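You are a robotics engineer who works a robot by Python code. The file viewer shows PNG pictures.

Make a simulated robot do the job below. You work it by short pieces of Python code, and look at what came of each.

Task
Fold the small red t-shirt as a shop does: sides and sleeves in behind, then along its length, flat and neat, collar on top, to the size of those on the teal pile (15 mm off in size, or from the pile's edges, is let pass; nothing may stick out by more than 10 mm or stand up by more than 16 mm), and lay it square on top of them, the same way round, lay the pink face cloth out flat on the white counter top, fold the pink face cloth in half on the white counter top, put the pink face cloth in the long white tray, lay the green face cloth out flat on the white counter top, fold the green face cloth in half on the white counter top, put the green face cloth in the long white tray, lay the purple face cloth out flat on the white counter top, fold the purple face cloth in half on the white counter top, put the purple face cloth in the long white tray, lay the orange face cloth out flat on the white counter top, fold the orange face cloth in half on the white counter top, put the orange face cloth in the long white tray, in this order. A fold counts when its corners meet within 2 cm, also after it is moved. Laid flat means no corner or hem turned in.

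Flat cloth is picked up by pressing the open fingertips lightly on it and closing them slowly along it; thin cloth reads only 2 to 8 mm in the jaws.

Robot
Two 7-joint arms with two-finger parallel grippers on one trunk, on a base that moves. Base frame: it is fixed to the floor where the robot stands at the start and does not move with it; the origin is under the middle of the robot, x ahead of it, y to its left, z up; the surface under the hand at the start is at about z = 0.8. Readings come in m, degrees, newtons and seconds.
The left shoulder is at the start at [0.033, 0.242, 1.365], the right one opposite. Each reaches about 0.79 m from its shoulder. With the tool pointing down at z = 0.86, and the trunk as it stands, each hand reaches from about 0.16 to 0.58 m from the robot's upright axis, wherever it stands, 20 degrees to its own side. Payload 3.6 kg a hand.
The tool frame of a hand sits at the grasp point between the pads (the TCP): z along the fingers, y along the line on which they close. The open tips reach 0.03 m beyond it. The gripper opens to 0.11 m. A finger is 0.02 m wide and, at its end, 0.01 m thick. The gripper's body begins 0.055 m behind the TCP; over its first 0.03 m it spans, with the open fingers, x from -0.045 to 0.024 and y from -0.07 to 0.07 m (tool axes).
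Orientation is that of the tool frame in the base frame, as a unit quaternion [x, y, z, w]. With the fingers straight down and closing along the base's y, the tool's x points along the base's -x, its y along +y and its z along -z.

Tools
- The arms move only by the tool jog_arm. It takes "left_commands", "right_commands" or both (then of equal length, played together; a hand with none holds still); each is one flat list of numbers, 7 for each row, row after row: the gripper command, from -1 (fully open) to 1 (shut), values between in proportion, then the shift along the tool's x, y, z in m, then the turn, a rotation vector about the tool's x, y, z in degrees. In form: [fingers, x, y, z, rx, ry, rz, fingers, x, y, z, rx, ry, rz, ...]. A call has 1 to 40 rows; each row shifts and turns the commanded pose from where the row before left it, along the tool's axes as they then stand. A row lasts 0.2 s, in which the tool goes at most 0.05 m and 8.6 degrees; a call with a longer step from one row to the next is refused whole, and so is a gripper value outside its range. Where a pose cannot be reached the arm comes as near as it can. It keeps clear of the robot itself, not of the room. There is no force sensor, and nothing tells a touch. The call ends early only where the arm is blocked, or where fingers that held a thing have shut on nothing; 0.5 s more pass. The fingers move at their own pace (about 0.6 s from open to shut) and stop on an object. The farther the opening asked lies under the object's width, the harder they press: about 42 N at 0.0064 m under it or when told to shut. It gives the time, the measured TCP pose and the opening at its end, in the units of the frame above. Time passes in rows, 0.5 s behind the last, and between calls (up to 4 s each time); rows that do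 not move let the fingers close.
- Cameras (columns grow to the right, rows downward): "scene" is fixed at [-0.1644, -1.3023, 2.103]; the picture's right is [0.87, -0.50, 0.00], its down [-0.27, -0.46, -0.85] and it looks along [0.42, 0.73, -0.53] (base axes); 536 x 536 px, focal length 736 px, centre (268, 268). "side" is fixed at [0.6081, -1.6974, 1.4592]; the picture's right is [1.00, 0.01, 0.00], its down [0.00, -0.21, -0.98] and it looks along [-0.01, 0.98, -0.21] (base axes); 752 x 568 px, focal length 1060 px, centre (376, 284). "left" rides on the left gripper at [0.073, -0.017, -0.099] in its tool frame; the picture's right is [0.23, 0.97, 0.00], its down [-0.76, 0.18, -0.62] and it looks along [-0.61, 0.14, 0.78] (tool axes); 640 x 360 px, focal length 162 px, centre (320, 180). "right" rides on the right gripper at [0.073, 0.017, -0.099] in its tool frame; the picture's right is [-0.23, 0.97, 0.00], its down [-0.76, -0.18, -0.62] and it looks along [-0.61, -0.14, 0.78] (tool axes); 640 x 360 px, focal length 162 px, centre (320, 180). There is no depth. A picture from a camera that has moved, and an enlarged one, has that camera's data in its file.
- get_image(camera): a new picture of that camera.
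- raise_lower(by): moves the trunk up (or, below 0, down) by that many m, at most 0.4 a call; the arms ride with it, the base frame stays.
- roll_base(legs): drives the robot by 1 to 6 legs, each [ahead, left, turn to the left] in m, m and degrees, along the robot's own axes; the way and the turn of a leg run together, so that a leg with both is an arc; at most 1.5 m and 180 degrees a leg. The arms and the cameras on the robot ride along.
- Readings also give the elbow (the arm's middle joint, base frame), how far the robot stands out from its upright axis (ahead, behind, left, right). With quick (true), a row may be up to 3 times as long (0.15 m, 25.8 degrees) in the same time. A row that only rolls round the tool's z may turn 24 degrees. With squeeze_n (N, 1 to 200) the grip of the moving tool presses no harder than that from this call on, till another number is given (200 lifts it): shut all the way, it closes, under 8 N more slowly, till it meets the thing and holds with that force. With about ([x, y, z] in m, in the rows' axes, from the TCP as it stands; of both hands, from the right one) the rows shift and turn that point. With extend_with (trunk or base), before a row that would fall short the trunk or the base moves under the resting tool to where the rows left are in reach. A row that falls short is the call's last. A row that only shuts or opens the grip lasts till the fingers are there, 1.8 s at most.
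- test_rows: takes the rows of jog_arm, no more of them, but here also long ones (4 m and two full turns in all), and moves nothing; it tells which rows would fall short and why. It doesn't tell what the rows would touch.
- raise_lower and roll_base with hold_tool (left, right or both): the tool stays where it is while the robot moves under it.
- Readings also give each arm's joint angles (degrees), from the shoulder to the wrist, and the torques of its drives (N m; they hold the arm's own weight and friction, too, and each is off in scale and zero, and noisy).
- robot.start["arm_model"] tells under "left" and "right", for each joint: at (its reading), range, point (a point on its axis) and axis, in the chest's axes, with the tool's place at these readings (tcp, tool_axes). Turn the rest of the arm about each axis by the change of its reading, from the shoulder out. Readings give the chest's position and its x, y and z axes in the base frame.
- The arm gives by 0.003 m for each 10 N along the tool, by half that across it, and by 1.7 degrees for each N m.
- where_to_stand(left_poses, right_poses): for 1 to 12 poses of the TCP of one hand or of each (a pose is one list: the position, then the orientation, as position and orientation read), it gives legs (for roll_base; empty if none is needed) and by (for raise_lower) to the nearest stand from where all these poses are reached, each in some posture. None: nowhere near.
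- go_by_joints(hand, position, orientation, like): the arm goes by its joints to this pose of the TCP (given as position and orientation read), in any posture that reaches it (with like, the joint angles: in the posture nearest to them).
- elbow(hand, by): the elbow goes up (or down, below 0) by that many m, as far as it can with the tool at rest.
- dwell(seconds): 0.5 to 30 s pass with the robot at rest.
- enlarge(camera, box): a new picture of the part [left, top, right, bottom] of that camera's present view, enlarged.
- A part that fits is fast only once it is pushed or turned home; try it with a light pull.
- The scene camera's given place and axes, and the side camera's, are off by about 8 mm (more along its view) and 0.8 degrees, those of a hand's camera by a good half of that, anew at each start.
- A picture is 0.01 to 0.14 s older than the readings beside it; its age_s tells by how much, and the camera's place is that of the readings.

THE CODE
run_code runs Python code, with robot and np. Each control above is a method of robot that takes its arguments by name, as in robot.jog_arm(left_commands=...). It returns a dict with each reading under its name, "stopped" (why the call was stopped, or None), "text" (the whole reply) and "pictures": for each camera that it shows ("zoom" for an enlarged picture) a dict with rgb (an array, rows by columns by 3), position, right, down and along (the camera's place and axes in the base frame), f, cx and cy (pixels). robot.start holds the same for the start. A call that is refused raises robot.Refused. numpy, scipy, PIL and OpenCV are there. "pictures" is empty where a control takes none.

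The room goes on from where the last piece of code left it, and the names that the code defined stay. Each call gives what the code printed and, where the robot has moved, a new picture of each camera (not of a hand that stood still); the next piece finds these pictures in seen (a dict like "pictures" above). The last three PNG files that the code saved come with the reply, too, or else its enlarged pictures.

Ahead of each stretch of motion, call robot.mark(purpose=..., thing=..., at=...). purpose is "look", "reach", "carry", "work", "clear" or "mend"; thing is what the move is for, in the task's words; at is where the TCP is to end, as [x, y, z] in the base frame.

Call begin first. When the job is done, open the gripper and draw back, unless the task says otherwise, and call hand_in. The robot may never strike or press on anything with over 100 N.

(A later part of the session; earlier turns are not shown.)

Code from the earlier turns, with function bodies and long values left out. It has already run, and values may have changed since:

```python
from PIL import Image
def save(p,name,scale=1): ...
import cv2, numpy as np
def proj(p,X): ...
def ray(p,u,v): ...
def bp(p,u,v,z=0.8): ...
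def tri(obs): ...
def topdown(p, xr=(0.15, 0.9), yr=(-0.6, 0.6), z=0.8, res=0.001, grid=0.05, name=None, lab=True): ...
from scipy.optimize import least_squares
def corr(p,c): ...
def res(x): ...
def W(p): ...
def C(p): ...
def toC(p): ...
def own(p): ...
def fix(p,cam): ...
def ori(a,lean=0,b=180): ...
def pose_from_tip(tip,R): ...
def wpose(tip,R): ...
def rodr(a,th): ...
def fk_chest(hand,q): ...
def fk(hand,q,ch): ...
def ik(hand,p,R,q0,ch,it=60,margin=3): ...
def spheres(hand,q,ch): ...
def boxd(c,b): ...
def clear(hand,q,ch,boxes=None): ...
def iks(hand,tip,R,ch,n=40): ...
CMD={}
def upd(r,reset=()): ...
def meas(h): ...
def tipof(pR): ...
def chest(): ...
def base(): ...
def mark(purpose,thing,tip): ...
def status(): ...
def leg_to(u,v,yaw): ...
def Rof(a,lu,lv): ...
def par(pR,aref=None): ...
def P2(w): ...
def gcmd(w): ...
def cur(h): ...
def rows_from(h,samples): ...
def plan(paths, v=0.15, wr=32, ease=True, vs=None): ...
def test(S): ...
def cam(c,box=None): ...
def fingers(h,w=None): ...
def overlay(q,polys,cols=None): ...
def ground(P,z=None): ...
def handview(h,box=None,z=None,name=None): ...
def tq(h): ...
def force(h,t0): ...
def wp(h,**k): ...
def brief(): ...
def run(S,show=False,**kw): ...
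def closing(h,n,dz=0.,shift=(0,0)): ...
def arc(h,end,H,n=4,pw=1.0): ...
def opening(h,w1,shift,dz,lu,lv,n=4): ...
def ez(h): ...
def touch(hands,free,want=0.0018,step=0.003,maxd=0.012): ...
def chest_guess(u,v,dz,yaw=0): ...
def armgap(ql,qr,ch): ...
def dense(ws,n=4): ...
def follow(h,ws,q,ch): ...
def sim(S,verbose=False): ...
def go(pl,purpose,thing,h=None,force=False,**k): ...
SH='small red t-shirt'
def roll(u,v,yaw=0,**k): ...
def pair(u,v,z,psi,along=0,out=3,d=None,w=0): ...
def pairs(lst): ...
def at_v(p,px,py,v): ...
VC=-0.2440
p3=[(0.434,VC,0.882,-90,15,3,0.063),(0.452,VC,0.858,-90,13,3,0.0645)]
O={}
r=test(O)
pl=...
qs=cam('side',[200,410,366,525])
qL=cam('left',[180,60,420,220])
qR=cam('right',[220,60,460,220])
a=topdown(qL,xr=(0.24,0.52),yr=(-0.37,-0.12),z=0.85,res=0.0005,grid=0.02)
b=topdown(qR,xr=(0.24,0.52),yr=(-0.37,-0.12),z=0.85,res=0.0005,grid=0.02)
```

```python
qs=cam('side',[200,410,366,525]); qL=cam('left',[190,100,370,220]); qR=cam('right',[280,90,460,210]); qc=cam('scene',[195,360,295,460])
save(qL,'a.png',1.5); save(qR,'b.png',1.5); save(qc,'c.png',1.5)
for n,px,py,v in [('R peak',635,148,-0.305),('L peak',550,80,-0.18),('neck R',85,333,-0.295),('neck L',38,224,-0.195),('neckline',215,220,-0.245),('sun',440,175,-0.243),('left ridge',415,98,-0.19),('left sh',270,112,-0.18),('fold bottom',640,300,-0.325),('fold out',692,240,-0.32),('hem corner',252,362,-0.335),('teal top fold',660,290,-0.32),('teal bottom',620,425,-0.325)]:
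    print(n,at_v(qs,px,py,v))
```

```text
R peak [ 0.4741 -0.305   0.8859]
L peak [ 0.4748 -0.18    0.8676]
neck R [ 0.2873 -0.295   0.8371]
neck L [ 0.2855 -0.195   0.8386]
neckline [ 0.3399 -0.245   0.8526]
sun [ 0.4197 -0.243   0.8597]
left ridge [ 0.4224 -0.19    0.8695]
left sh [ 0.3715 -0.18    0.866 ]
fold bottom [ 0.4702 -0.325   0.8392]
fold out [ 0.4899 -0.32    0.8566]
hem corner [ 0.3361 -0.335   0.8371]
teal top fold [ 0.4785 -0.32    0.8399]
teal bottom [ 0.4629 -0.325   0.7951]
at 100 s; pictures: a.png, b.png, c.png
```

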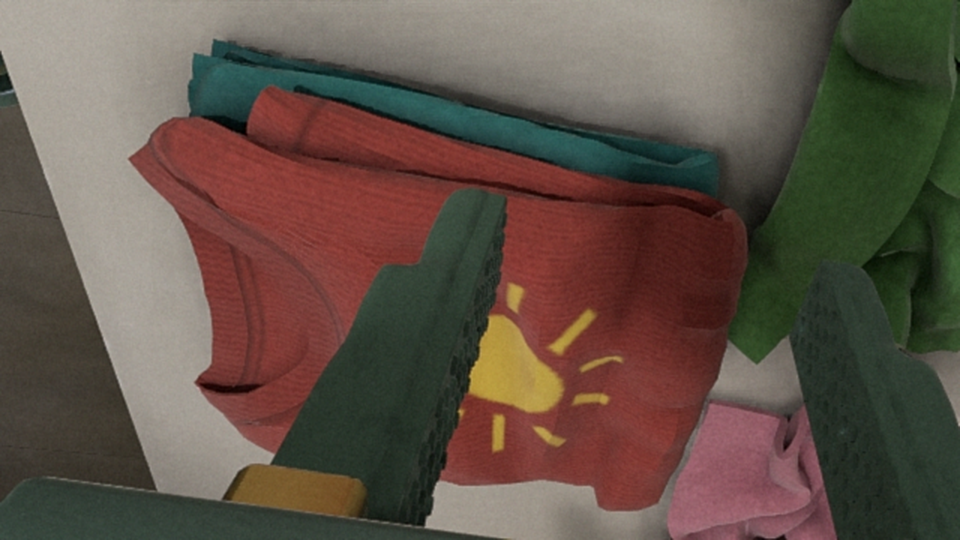

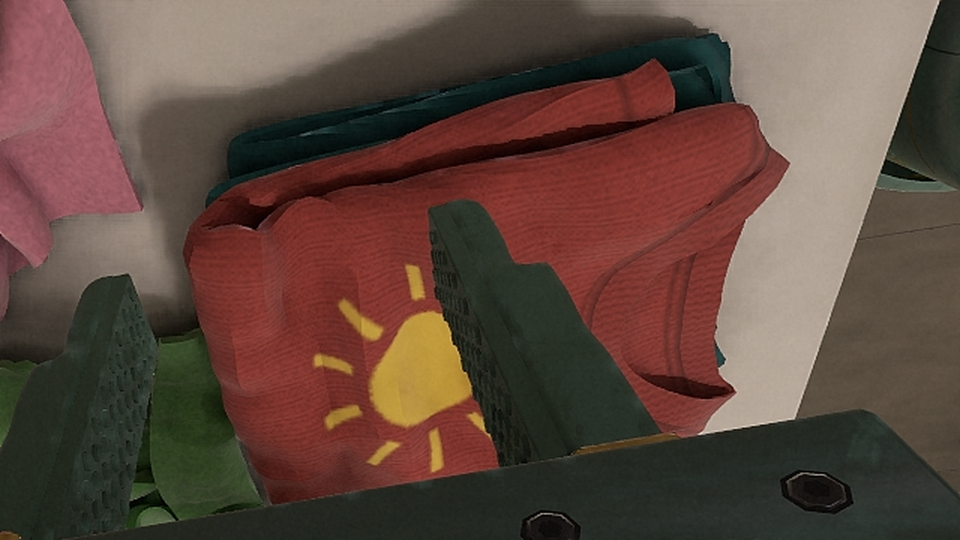

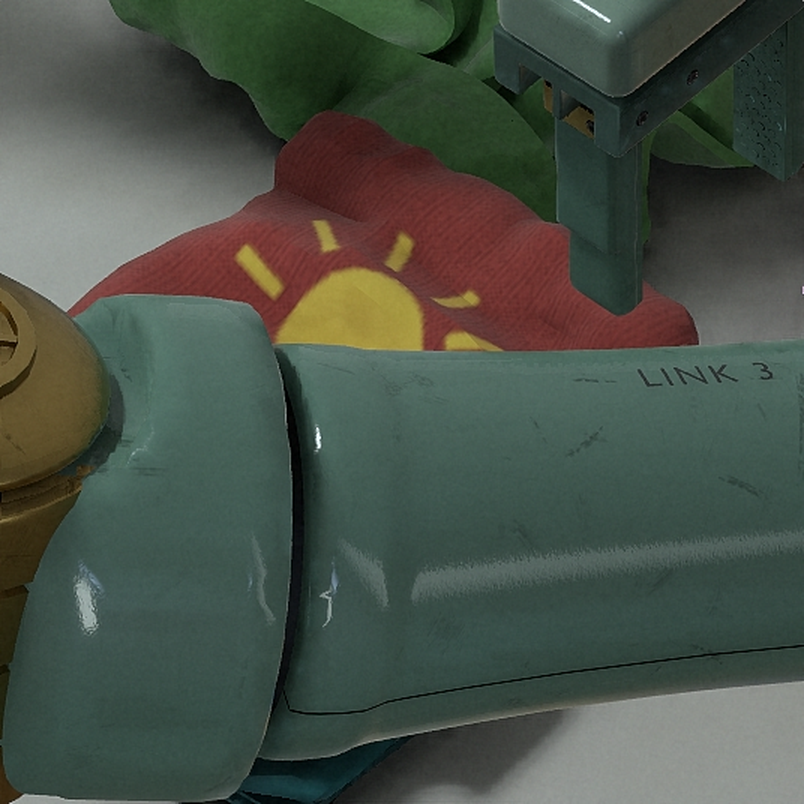

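```python
k=1/1.5
PT={'neckR':[('s',85,333),('R',790*k,165*k),('L',195*k,382*k)],
'neckL':[('s',38,224),('R',735*k,393*k),('L',130*k,159*k)],
'ray_far_L':[('s',471,116),('R',327*k,420*k),('L',622*k,360*k),('c',320*k,222*k)],
'ray_far_R':[('s',527,143),('R',316*k,360*k),('L',608*k,399*k),('c',405*k,235*k)],
'ray_L':[('s',392,114),('R',371*k,461*k),('L',592*k,312*k),('c',240*k,248*k)],
'ray_R':[('s',547,184),('R',343*k,302*k),('L',563*k,442*k),('c',476*k,297*k)],
'ray_R2':[('s',525,209),('R',412*k,266*k),('L',498*k,451*k)],
'ray_L2':[('s',343,153),('R',436*k,470*k),('L',516*k,285*k)],
'hemR':[('s',252,362),('R',655*k,60*k)],
'shR':[('s',176,348),('R',748*k,107*k)],
'tealR_bot':[('s',145,478),('R',716*k,35*k)],
}
Q={'s':qs,'R':qR,'L':qL,'c':qc}; nm=list(PT)
def res2(x):
    cs={'s':np.zeros(6),'c':np.r_[x[0:3],0,0,0],'L':np.r_[x[3:6],0,0,0],'R':np.r_[x[6:9],0,0,0]}; X=x[9:].reshape(-1,3); out=[]
    for n,P in zip(nm,X):
        for a,u,v in PT[n]:
            q=corr(Q[a],cs[a]); out+=list((proj(q,P)-[u,v])/q['f']*((P-q['position'])@q['along'])/0.0008)
    return np.r_[out,x[:9]/0.003]
X0=np.array([tri([(Q[a],u,v) for a,u,v in PT[n]])[0] for n in nm])
so=least_squares(res2,np.r_[np.zeros(9),X0.ravel()],loss='soft_l1'); print(so.x[:9],np.abs(so.fun).max())
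for n,P in zip(nm,so.x[9:].reshape(-1,3)): print(n,P)
qL2=corr(qL,np.r_[so.x[3:6],0,0,0]); qR2=corr(qR,np.r_[so.x[6:9],0,0,0]); qc2=corr(qc,np.r_[so.x[0:3],0,0,0])
for z in (0.832,0.838): print('hemL',bp(qL2,270*k,87*k,z),'hem mid L',bp(qL2,480*k,140*k,z),'hem mid R',bp(qR2,480*k,110*k,z))
for z in (0.845,0.852): print('top edge L',bp(qL2,190*k,118*k,z),bp(qL2,300*k,157*k,z),bp(qL2,560*k,198*k,z),'R',bp(qR2,600*k,140*k,z),bp(qR2,400*k,180*k,z))
print('R peak',tri([(qs,635,148),(qR2,222*k,228*k)]),tri([(qs,635,148),(qL2,630*k,508*k)]),'L peak',tri([(qs,550,80),(qc2,335*k,113*k)]))
```

```text
[ 0.0049 -0.018  -0.0009 -0.0019 -0.0011 -0.0008  0.0047  0.0013 -0.0037] 29.795255519259257
neckR [ 0.2874 -0.2945  0.8384]
neckL [ 0.2858 -0.1927  0.839 ]
ray_far_L [ 0.4451 -0.2272  0.8682]
ray_far_R [ 0.4532 -0.251   0.8697]
ray_L [ 0.4289 -0.2071  0.8681]
ray_R [ 0.442  -0.2919  0.8714]
ray_R2 [ 0.4136 -0.2938  0.8614]
ray_L2 [ 0.4118 -0.1997  0.8666]
hemR [ 0.3347 -0.3381  0.8389]
shR [ 0.3073 -0.3183  0.8396]
tealR_bot [ 0.3002 -0.3258  0.7975]
hemL [ 0.3286 -0.1632  0.832 ] hem mid L [ 0.3941 -0.168   0.832 ] hem mid R [ 0.3843 -0.3308  0.832 ]
hemL [ 0.3308 -0.1603  0.838 ] hem mid L [ 0.3946 -0.165   0.838 ] hem mid R [ 0.3853 -0.3333  0.838 ]
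top edge L [ 0.3089 -0.1717  0.845 ] [ 0.3399 -0.1786  0.845 ] [ 0.423  -0.1772  0.845 ] R [ 0.35   -0.3186  0.845 ] [ 0.4129 -0.3184  0.845 ]
top edge L [ 0.3123 -0.1679  0.852 ] [ 0.3422 -0.1745  0.852 ] [ 0.4227 -0.1732  0.852 ] R [ 0.3523 -0.322   0.852 ] [ 0.4132 -0.3218  0.852 ]
R peak (array([ 0.4641, -0.3418,  0.8999]), [np.float64(0.0004), np.float64(0.0004)]) (array([ 0.4734, -0.2975,  0.882 ]), [np.float64(0.0028), np.float64(0.0028)]) L peak (array([ 0.471 , -0.2038,  0.8782]), [np.float64(0.0027), np.float64(0.0027)])
at 100 s; pictures: none, as the robot has not moved
```

```python
pl={'left':[[0.465,-0.178,0.905,90,-2,3,0.0],[0.470,-0.188,0.88,90,0,3,0.0],[0.470,-0.188,0.838,90,0,3,0.0]],
    'right':[[0.465,-0.315,0.905,-90,-2,-3,0.0],[0.471,-0.308,0.88,-90,0,-3,0.0],[0.471,-0.308,0.838,-90,0,-3,0.0]]}
S=plan(pl,vs=[0.12,0.08,0.05]); sim(S); r=test(S); assert 'every row' in r['text']
mark('work',SH,[0.47,-0.188,0.83]); run(S)
T0={h:tq(h) for h in ('left','right')}
run(plan({'left':[wp('left',z=0.828)],'right':[wp('right',z=0.828)]},v=0.03))
save(cam('side',[200,410,366,525]),'c.png')
```

```text
sim left 11 rows; end q [  57.   12.  -57.   86.   94. -128.   14.] min clr 0.044@5 max err 0.0000@0
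 sim right 11 rows; end q [  72.   22.  -78.   89. -147.  107.  119.] min clr 0.043@5 max err 0.0000@0
 gap 0.027@9
 test: every row is in reach
t 102.7 | l tip [ 0.472  -0.1866  0.8372] err [ 2.   1.4 -0.8] w 0.0086 F [ 2.5 -5.3 -5.8] | r tip [ 0.4716 -0.3056  0.8377] err [ 0.6  2.4 -0.3] w 0.0097 F [ 1.5  0.2 -1.5]
t 104.3 | l tip [ 0.4725 -0.187   0.8277] err [ 2.5  1.  -0.3] w 0.0061 F [ 2.1 -0.5  2.1] | r tip [ 0.471  -0.3053  0.8286] err [0.  2.7 0.6] w 0.0058 F [0.7 0.4 1.4]
at 104 s; pictures: scene, right, left, side, c.png
```

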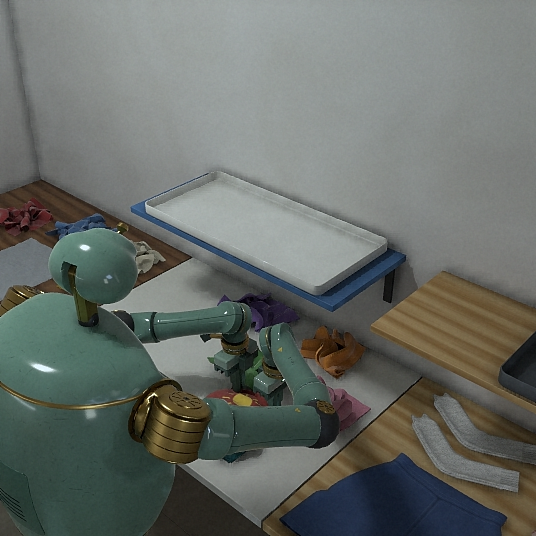

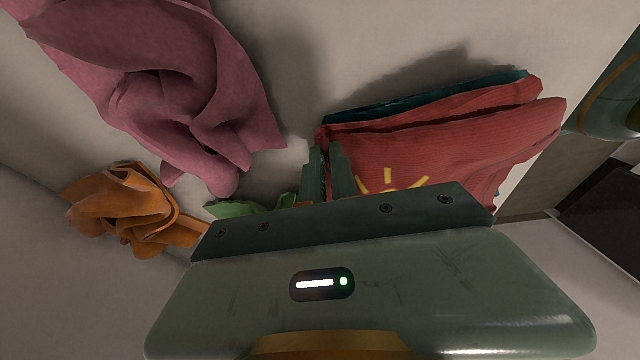

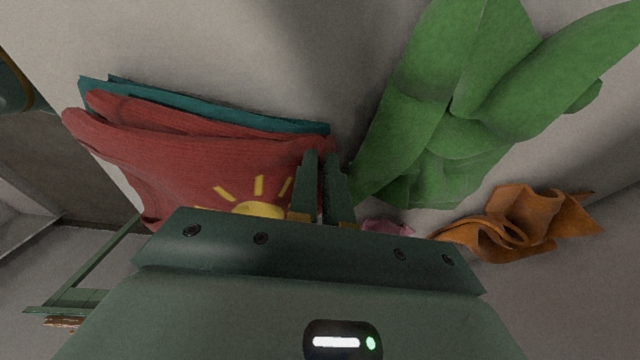

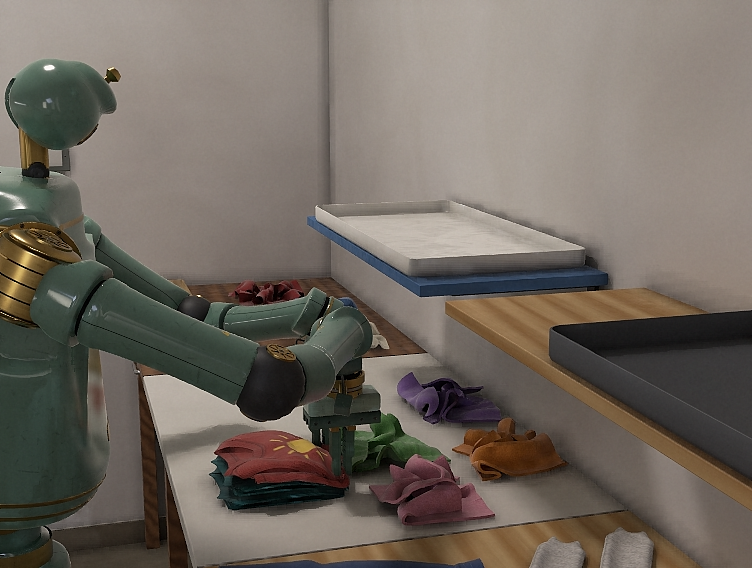

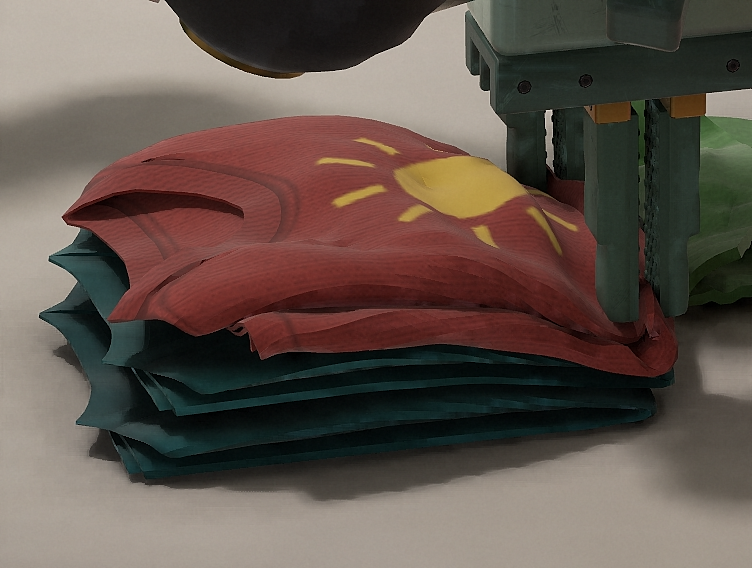

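```python
run(plan({'left':[wp('left',z=0.823)],'right':[wp('right',z=0.824)]},v=0.03))
S={}
for h in ('left','right'):
    w=cur(h); out=[]
    for z,o in ((0.826,0.013),(0.831,0.016),(0.841,0.018),(0.856,0.018),(0.874,0.018),(0.886,0.018)):
        s=w.copy(); s[2]=z; s[6]=o; out.append(s)
    S[h]=np.array(out)
mark('clear',SH,S['left'][-1][:3]); run(S,squeeze_n=200)
qs=cam('side',[200,410,366,525]); save(qs,'c.png'); qL=cam('left',[120,20,440,200]); qR=cam('right',[200,20,520,200])
Image.fromarray(np.vstack([qL['rgb'],qR['rgb']])).save('b.png')
```

```text
t 109.4 | l tip [ 0.4721 -0.1874  0.824 ] err [2.1 0.6 1. ] w 0.0061 F [ 1.1 -0.3  3.9] | r tip [ 0.4718 -0.3058  0.8253] err [0.8 2.2 1.3] w 0.0058 F [2.  1.4 2.5]
t 111.2 | l tip [ 0.4714 -0.1868  0.8854] err [ 1.4  1.2 -0.6] w 0.0191 F [-2.   0.3 -0.2] | r tip [ 0.4717 -0.3056  0.8864] err [0.7 2.4 0.4] w 0.0187 F [-1.2 -0.1  1. ]
at 111 s; pictures: scene, right, left, side, c.png, b.png
```

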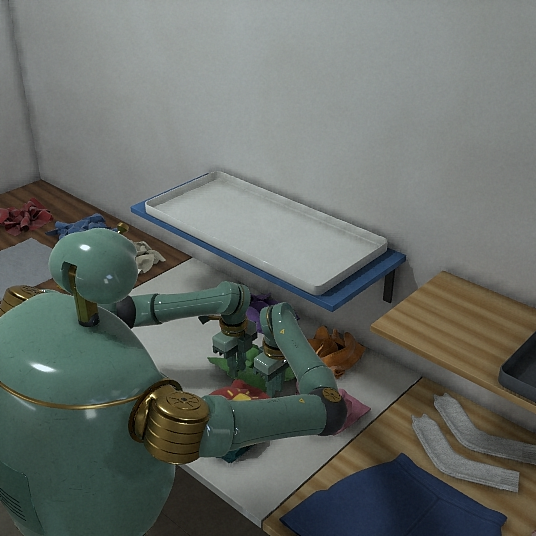

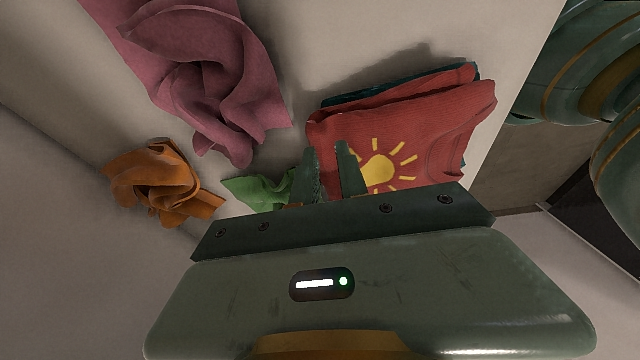

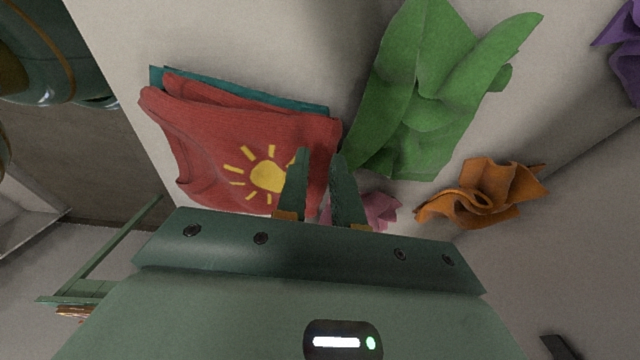

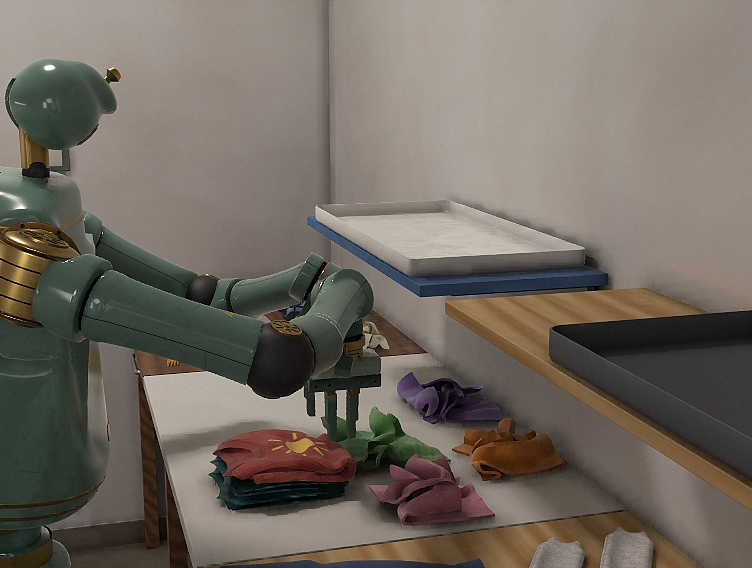

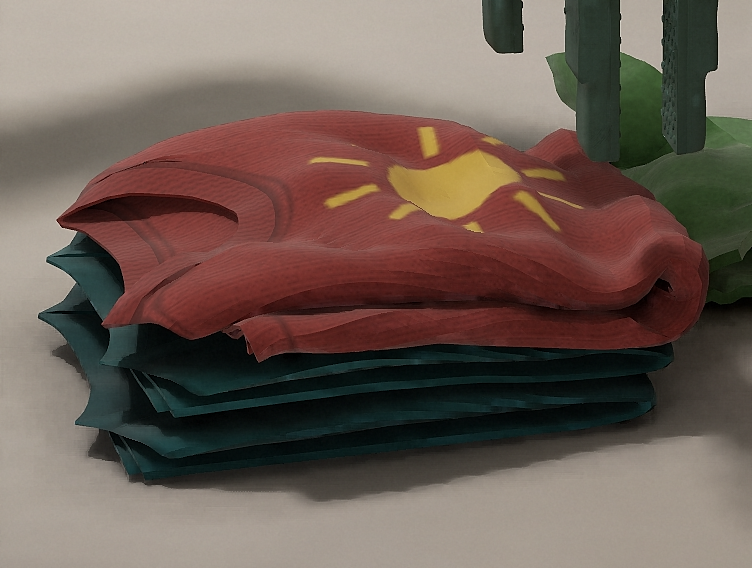

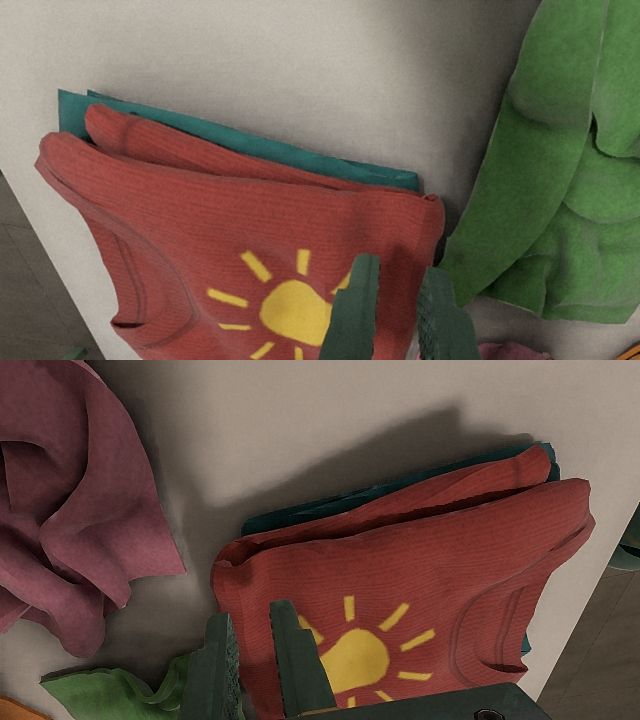

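```python
pl={'left':[[0.498,-0.187,0.879,90,-6,3,0.0],[0.512,-0.187,0.86,90,-8,3,0.0],[0.512,-0.187,0.836,90,-8,3,0.0]],
    'right':[[0.498,-0.311,0.879,-90,-6,-3,0.0],[0.512,-0.312,0.86,-90,-8,-3,0.0],[0.512,-0.312,0.835,-90,-8,-3,0.0]]}
S=plan(pl,v=0.06); sim(S); r=test(S); assert 'every row' in r['text']
mark('work',SH,[0.49,-0.187,0.836]); run(S)
run(plan({'left':[wp('left',u=0.489)],'right':[wp('right',u=0.490)]},v=0.025))
qs=cam('side',[200,410,366,525]); save(qs,'c.png'); qL=cam('left',[120,20,440,200]); qR=cam('right',[200,20,520,200])
Image.fromarray(np.vstack([qL['rgb'],qR['rgb']])).save('b.png')
```

```text
sim left 8 rows; end q [  57.   10.  -56.   83.   82. -120.    5.] min clr 0.037@3 max err 0.0000@0
 sim right 8 rows; end q [  72.   22.  -78.   86. -151.  100.  120.] min clr 0.037@3 max err 0.0000@0
 gap 0.028@0
 test: every row is in reach
t 113.2 | l tip [ 0.5142 -0.1853  0.8355] err [ 2.2  1.7 -0.5] w 0.0000 F [ 4.4 -3.  -3.5] | r tip [ 0.5124 -0.3091  0.8349] err [ 0.4  2.9 -0.1] w 0.0000 F [-0.4 -0.3 -0.5]
t 115.0 | l tip [ 0.4909 -0.1859  0.8354] err [ 1.9  1.1 -0.6] w 0.0000 F [ 2.4 -1.8 -1. ] | r tip [ 0.4906 -0.3093  0.8345] err [ 0.6  2.7 -0.5] w 0.0000 F [-0.2 -1.2 -0.2]
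at 115 s; pictures: scene, right, left, side, c.png, b.png
```

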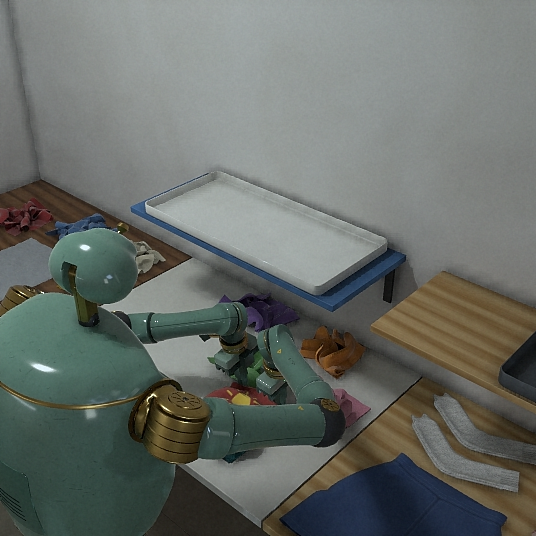

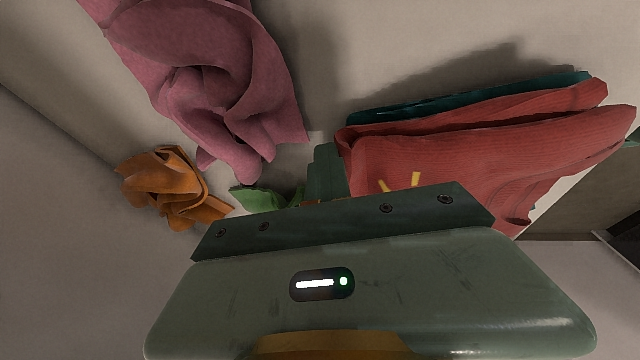

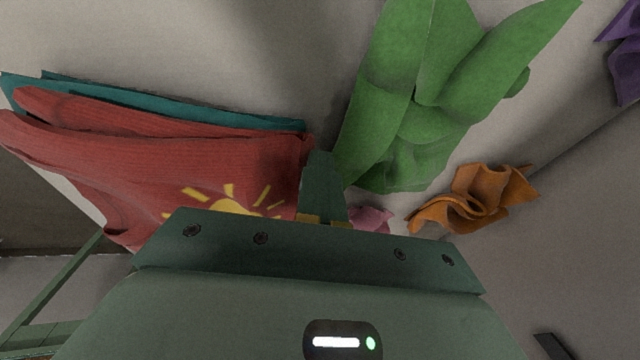

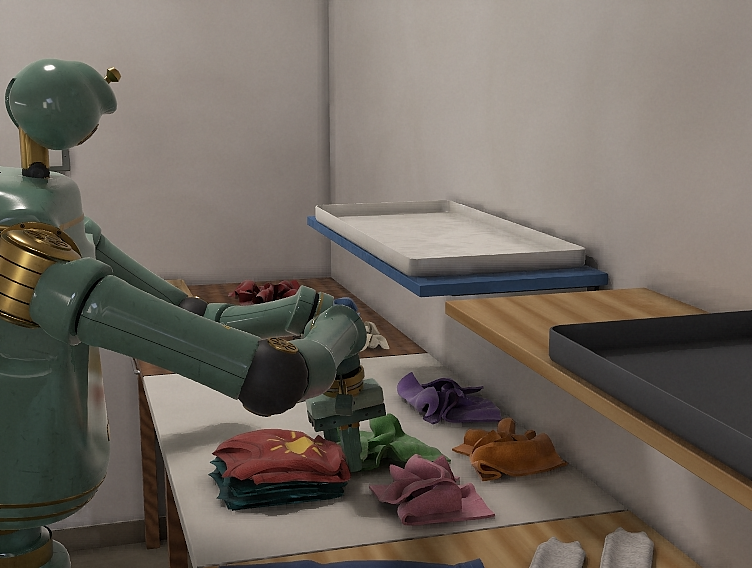

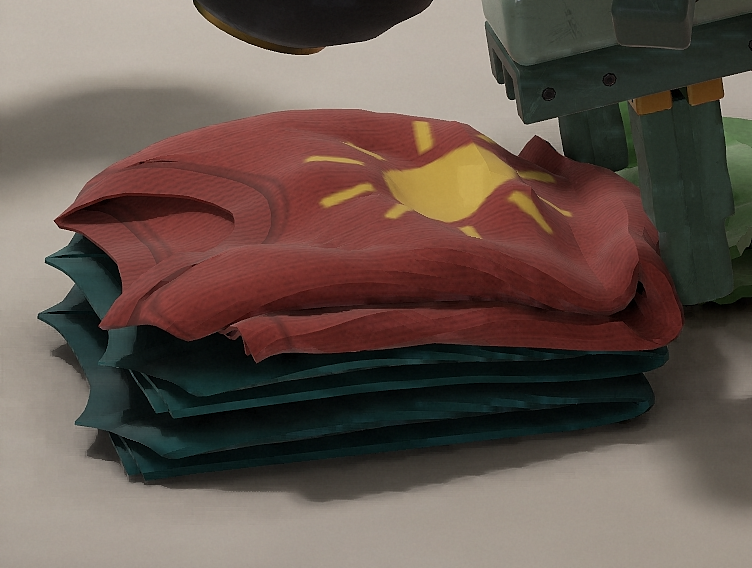

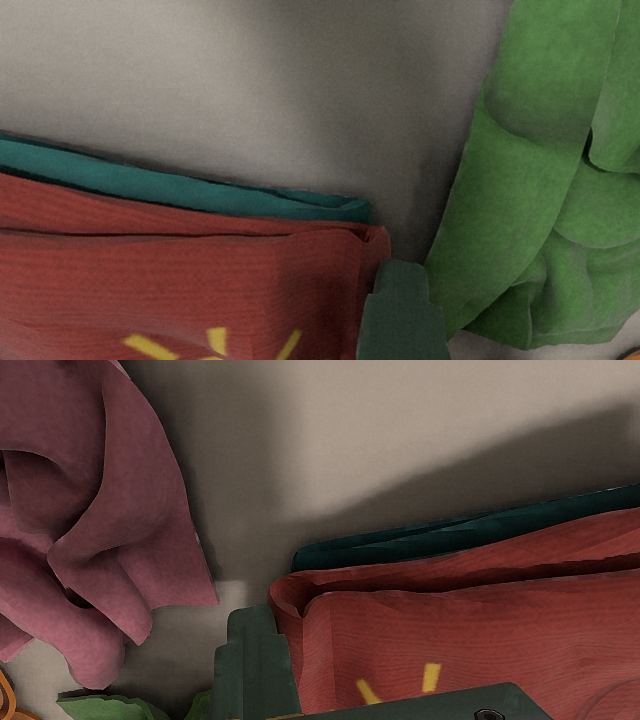

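```python
def sync(*hs):
    for h in hs or ('left','right'): CMD[h]=meas(h)
sync()
pl={'left':[[0.497,-0.180,0.842,90,-8,3,0.0],[0.488,-0.150,0.872,90,-6,2,0.014],[0.40,-0.140,0.872,90,-2,1,0.03],[0.358,-0.143,0.845,90,0,0,0.03]],
    'right':[[0.497,-0.316,0.842,-90,-8,-3,0.0],[0.488,-0.348,0.872,-90,-6,-2,0.014],[0.40,-0.358,0.872,-90,-2,-1,0.03],[0.362,-0.356,0.845,-90,0,0,0.03]]}
go(pl,'reach',SH,v=0.09)
qs=cam('side',[200,410,366,525]); save(qs,'c.png')
qL,a=handview('left',[160,60,480,240],z=0.836); qR,b=handview('right',[160,60,480,240],z=0.836)
Image.fromarray(np.vstack([a,b])).save('b.png')
a=topdown(cam('left'),xr=(0.26,0.52),yr=(-0.37,-0.12),z=0.838,res=0.0005,grid=0.02); b=topdown(cam('right'),xr=(0.26,0.52),yr=(-0.37,-0.12),z=0.838,res=0.0005,grid=0.02)
Image.fromarray(np.hstack([a,b])).save('a.png')
```

```text
sim left 13 rows; end q [  54.   26.  -67.  116.  105. -135.   38.] min clr 0.049@3 max err 0.0000@0
 sim right 13 rows; end q [  72.   37.  -86.  118. -148.  109.  134.] min clr 0.049@3 max err 0.0000@0
 gap 0.037@0
 test: every row is in reach
t 118.0 | l tip [ 0.358  -0.1429  0.8447] err [ 0.   0.1 -0.3] w 0.0284 F [ 4.5 -5.7  0.8] | r tip [ 0.362  -0.3559  0.8452] err [0.  0.1 0.2] w 0.0284 F [1.8 0.8 3.9]
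at 118 s; pictures: scene, right, left, side, c.png, b.png, a.png
```

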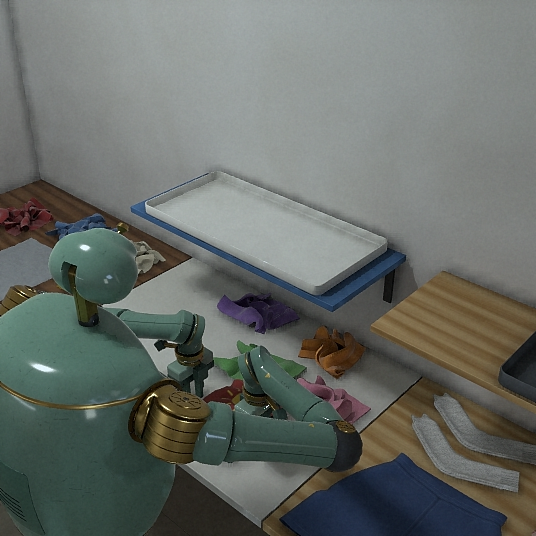

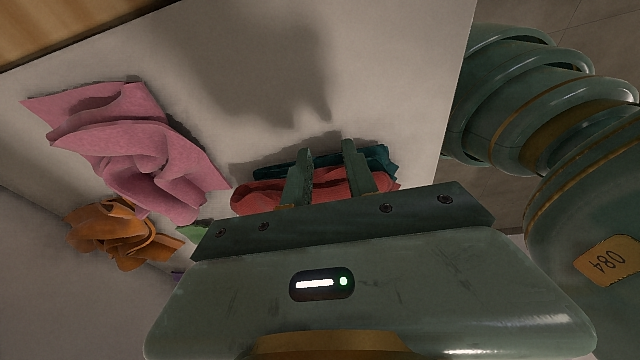

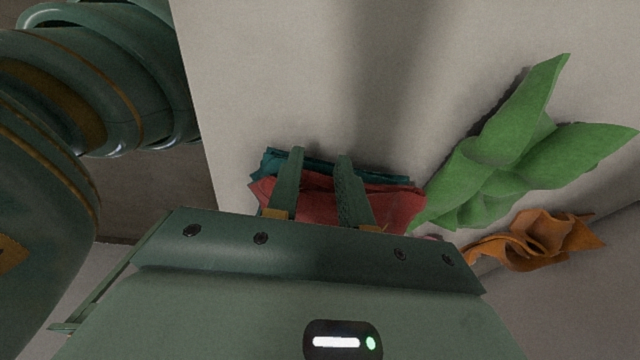

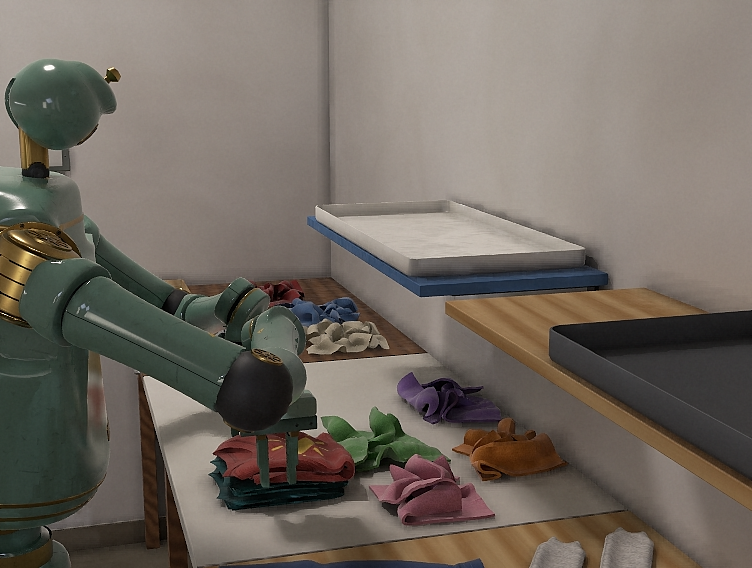

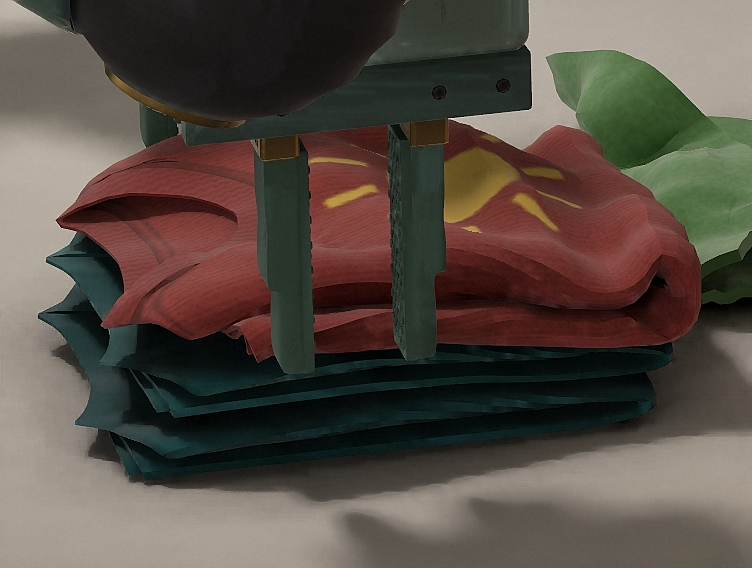

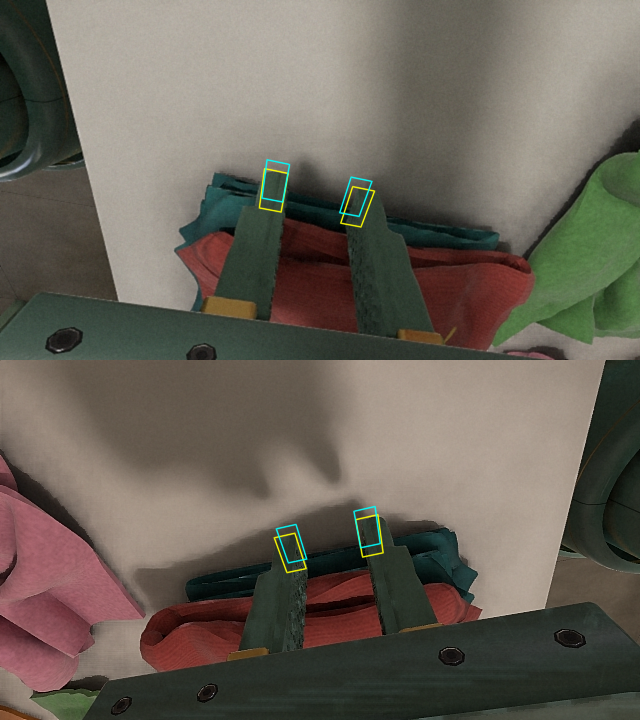

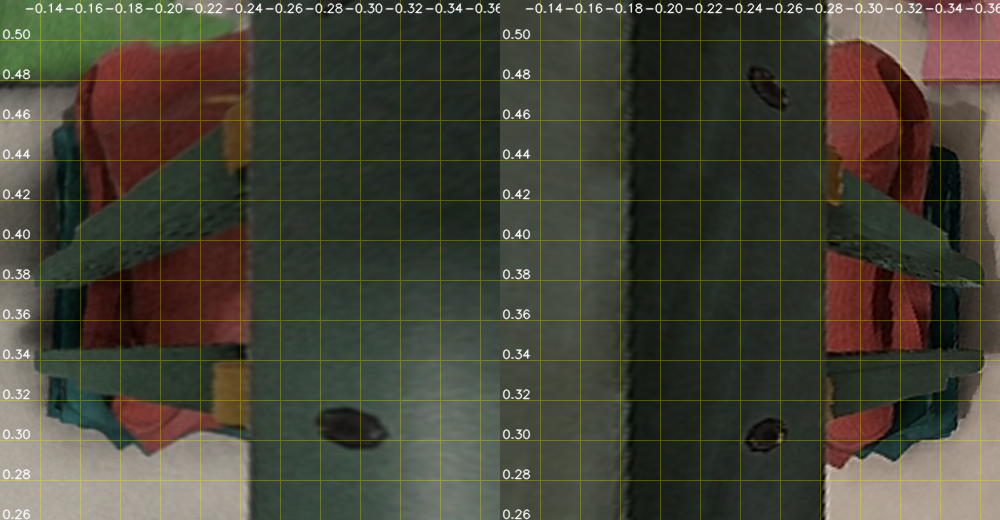

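```python
pl={'left':[[0.358,-0.146,0.832,90,0,0,0.03],[0.358,-0.167,0.8315,90,0,0,0.03]],
    'right':[[0.362,-0.352,0.831,-90,0,0,0.03],[0.362,-0.327,0.831,-90,0,0,0.03]]}
go(pl,'work',SH,v=0.025)
qs=cam('side',[200,410,366,525]); save(qs,'c.png')
qL=cam('left',[220,110,460,245]); qR=cam('right',[200,110,440,245])
Image.fromarray(np.vstack([qL['rgb'],qR['rgb']])).save('b.png')
```

```text
sim left 10 rows; end q [  53.   21.  -67.  112.  102. -135.   38.] min clr 0.161@0 max err 0.0000@0
 sim right 10 rows; end q [  71.   32.  -87.  115. -151.  109.  136.] min clr 0.157@0 max err 0.0000@0
 gap 0.044@9
 test: every row is in reach
t 120.4 | l tip [ 0.3581 -0.1668  0.8316] err [0.1 0.2 0.1] w 0.0284 F [ 2.1 -0.8  3.8] | r tip [ 0.3619 -0.3269  0.8318] err [-0.1  0.1  0.8] w 0.0284 F [1.4 0.5 4.2]
at 120 s; pictures: scene, right, left, side, c.png, b.png
```

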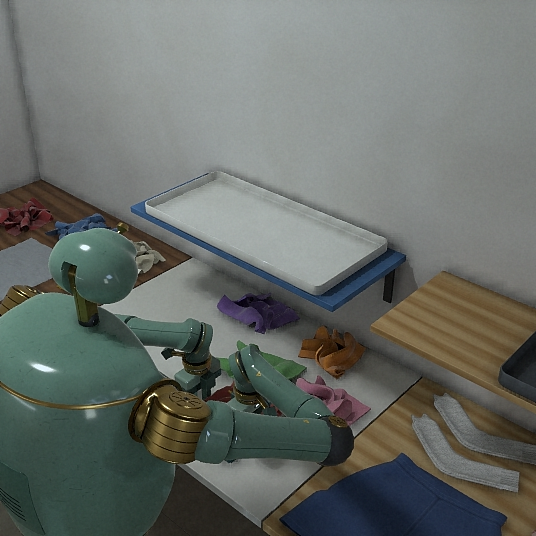

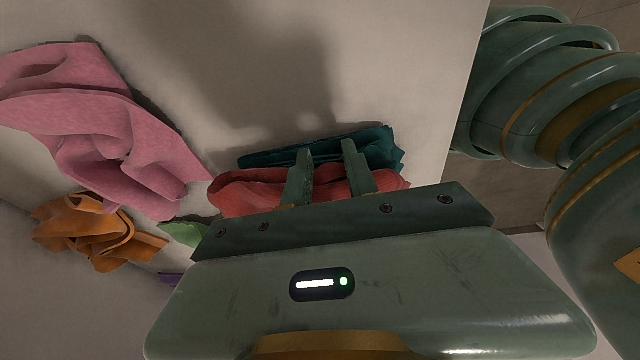

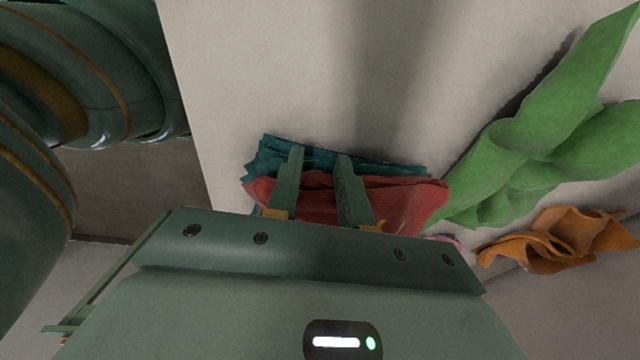

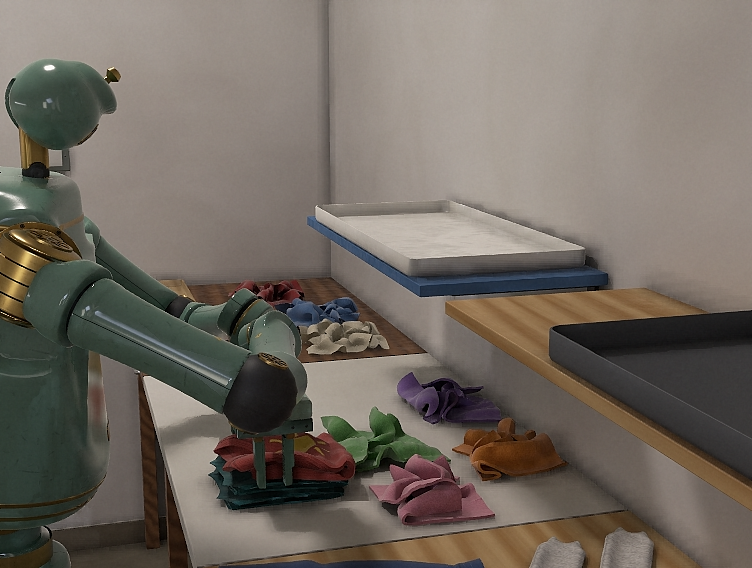

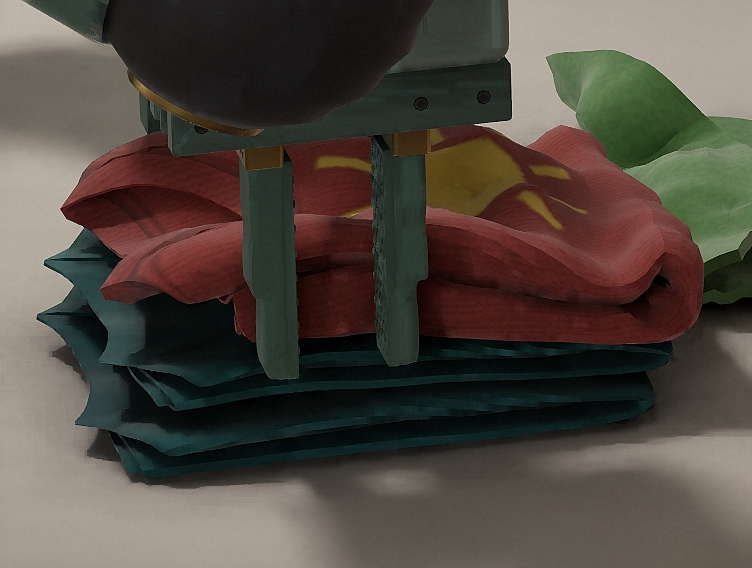

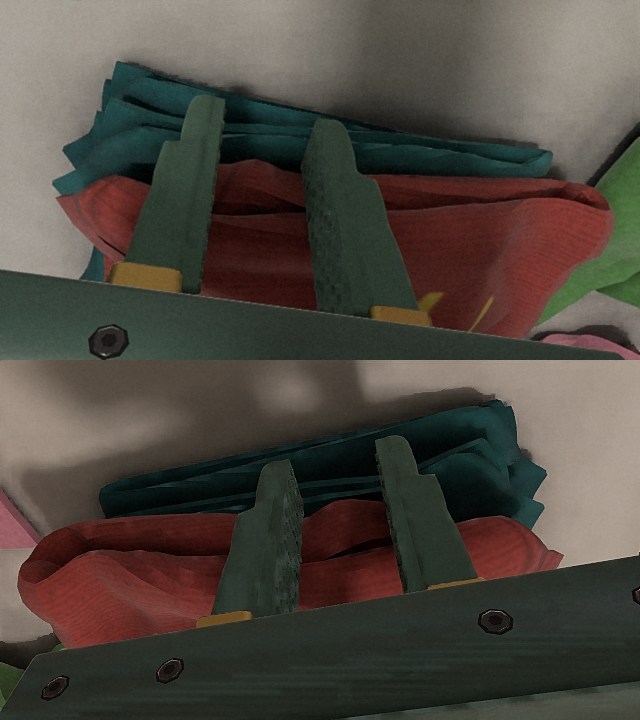

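```python
pl={'left':[[0.357,-0.168,0.839,90,0,0,0.03],[0.344,-0.166,0.840,90,0,0,0.03]],
    'right':[[0.361,-0.326,0.838,-90,0,0,0.03],[0.348,-0.324,0.839,-90,0,0,0.03]]}
go(pl,'work',SH,v=0.02)
qs=cam('side',[200,410,366,525]); save(qs,'c.png')
qL=cam('left',[220,110,460,245]); qR=cam('right',[200,110,440,245])
Image.fromarray(np.vstack([qL['rgb'],qR['rgb']])).save('b.png')
```

```text
sim left 7 rows; end q [  54.   23.  -70.  116.  104. -135.   42.] min clr 0.162@1 max err 0.0000@0
 sim right 7 rows; end q [  71.   32.  -87.  118. -151.  111.  138.] min clr 0.158@1 max err 0.0000@0
 gap 0.042@3
 test: every row is in reach
t 122.3 | l tip [ 0.3435 -0.1658  0.8402] err [-0.5  0.2  0.2] w 0.0284 F [ 1.9 -0.6  4.5] | r tip [ 0.3477 -0.3244  0.8396] err [-0.3 -0.4  0.6] w 0.0284 F [ 2.8 -0.1  2.9]
at 122 s; pictures: scene, right, left, side, c.png, b.png
```

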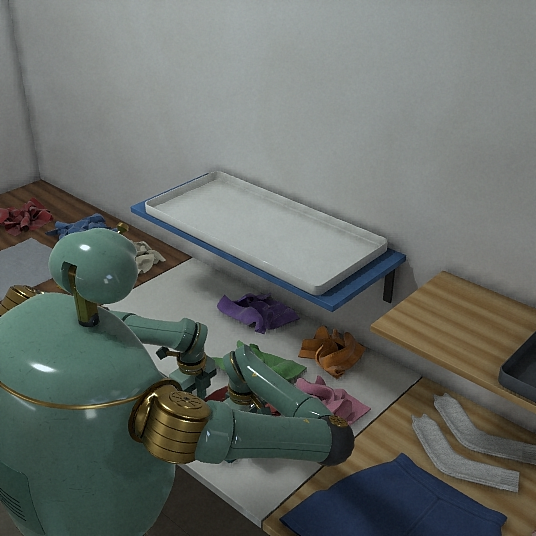

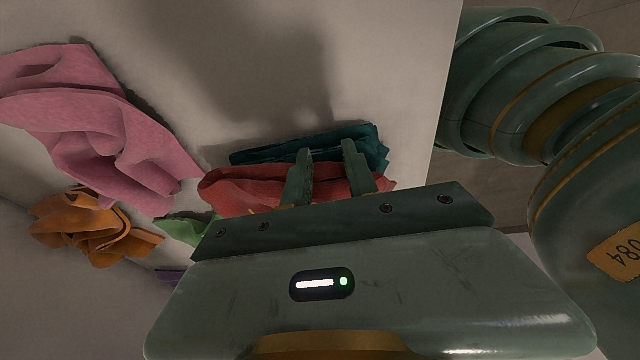

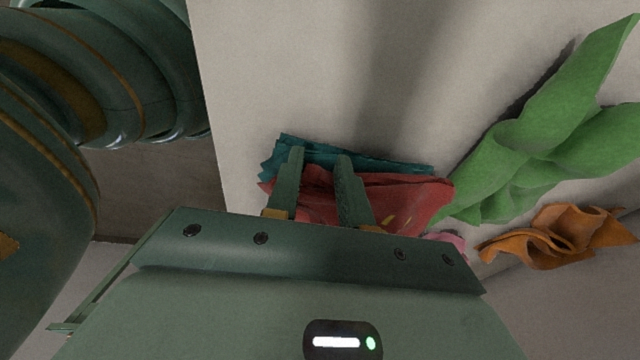

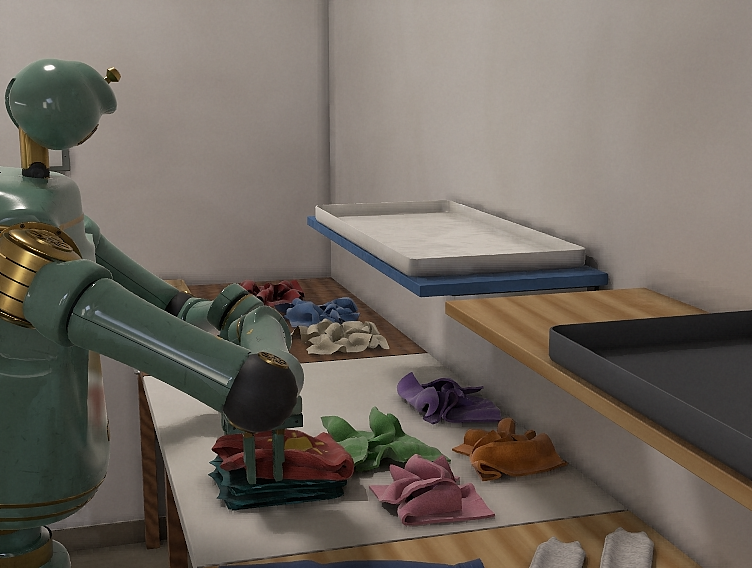

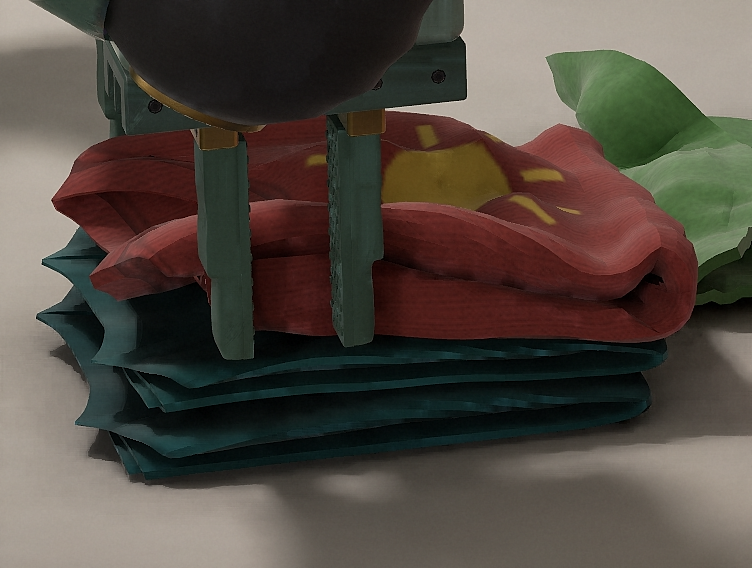

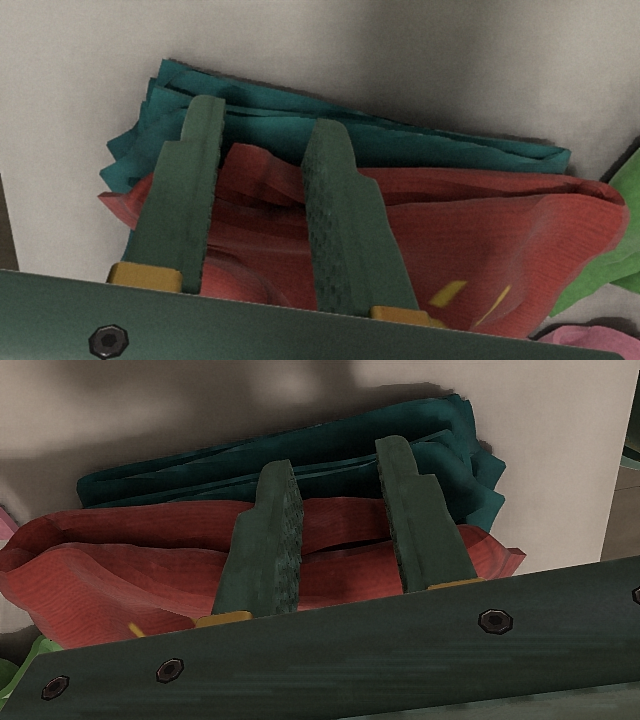

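```python
pl={'left':[[0.345,-0.160,0.837,90,0,0,0.03],[0.346,-0.142,0.840,90,0,0,0.03],[0.355,-0.150,0.885,90,0,0,0.03],[0.375,-0.165,0.905,90,0,1,0.03]],
    'right':[[0.349,-0.330,0.836,-90,0,0,0.03],[0.350,-0.350,0.840,-90,0,0,0.03],[0.357,-0.344,0.885,-90,0,0,0.03],[0.375,-0.328,0.905,-90,0,-1,0.03]]}
go(pl,'clear',SH,vs=[0.03,0.05,0.09,0.09])
def look_pile(z=0.84):
    qs=cam('side',[200,410,366,525]); save(qs,'c.png')
    qL=cam('left',[160,60,480,240]); qR=cam('right',[160,60,480,240])
    Image.fromarray(np.vstack([qL['rgb'],qR['rgb']])).save('b.png')
    a=topdown(qL,xr=(0.26,0.52),yr=(-0.37,-0.12),z=z,res=0.0005,grid=0.02); b=topdown(qR,xr=(0.26,0.52),yr=(-0.37,-0.12),z=z,res=0.0005,grid=0.02)
    Image.fromarray(np.hstack([a,b])).save('a.png'); return qs,qL,qR
qs,qL,qR=look_pile()
```

```text
sim left 10 rows; end q [  66.   23.  -68.  115.  117. -137.   45.] min clr 0.137@9 max err 0.0000@0
 sim right 10 rows; end q [  79.   32.  -82.  117. -144.  116.  134.] min clr 0.137@9 max err 0.0000@0
 gap 0.045@0
 test: every row is in reach
t 124.8 | l tip [ 0.3745 -0.1651  0.9051] err [-0.5 -0.1  0.1] w 0.0284 F [-0.7 -3.   2.7] | r tip [ 0.3749 -0.328   0.9062] err [-0.1  0.   1.2] w 0.0284 F [ 0.1 -0.5  4.9]
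at 125 s; pictures: scene, right, left, side, c.png, b.png, a.png
```

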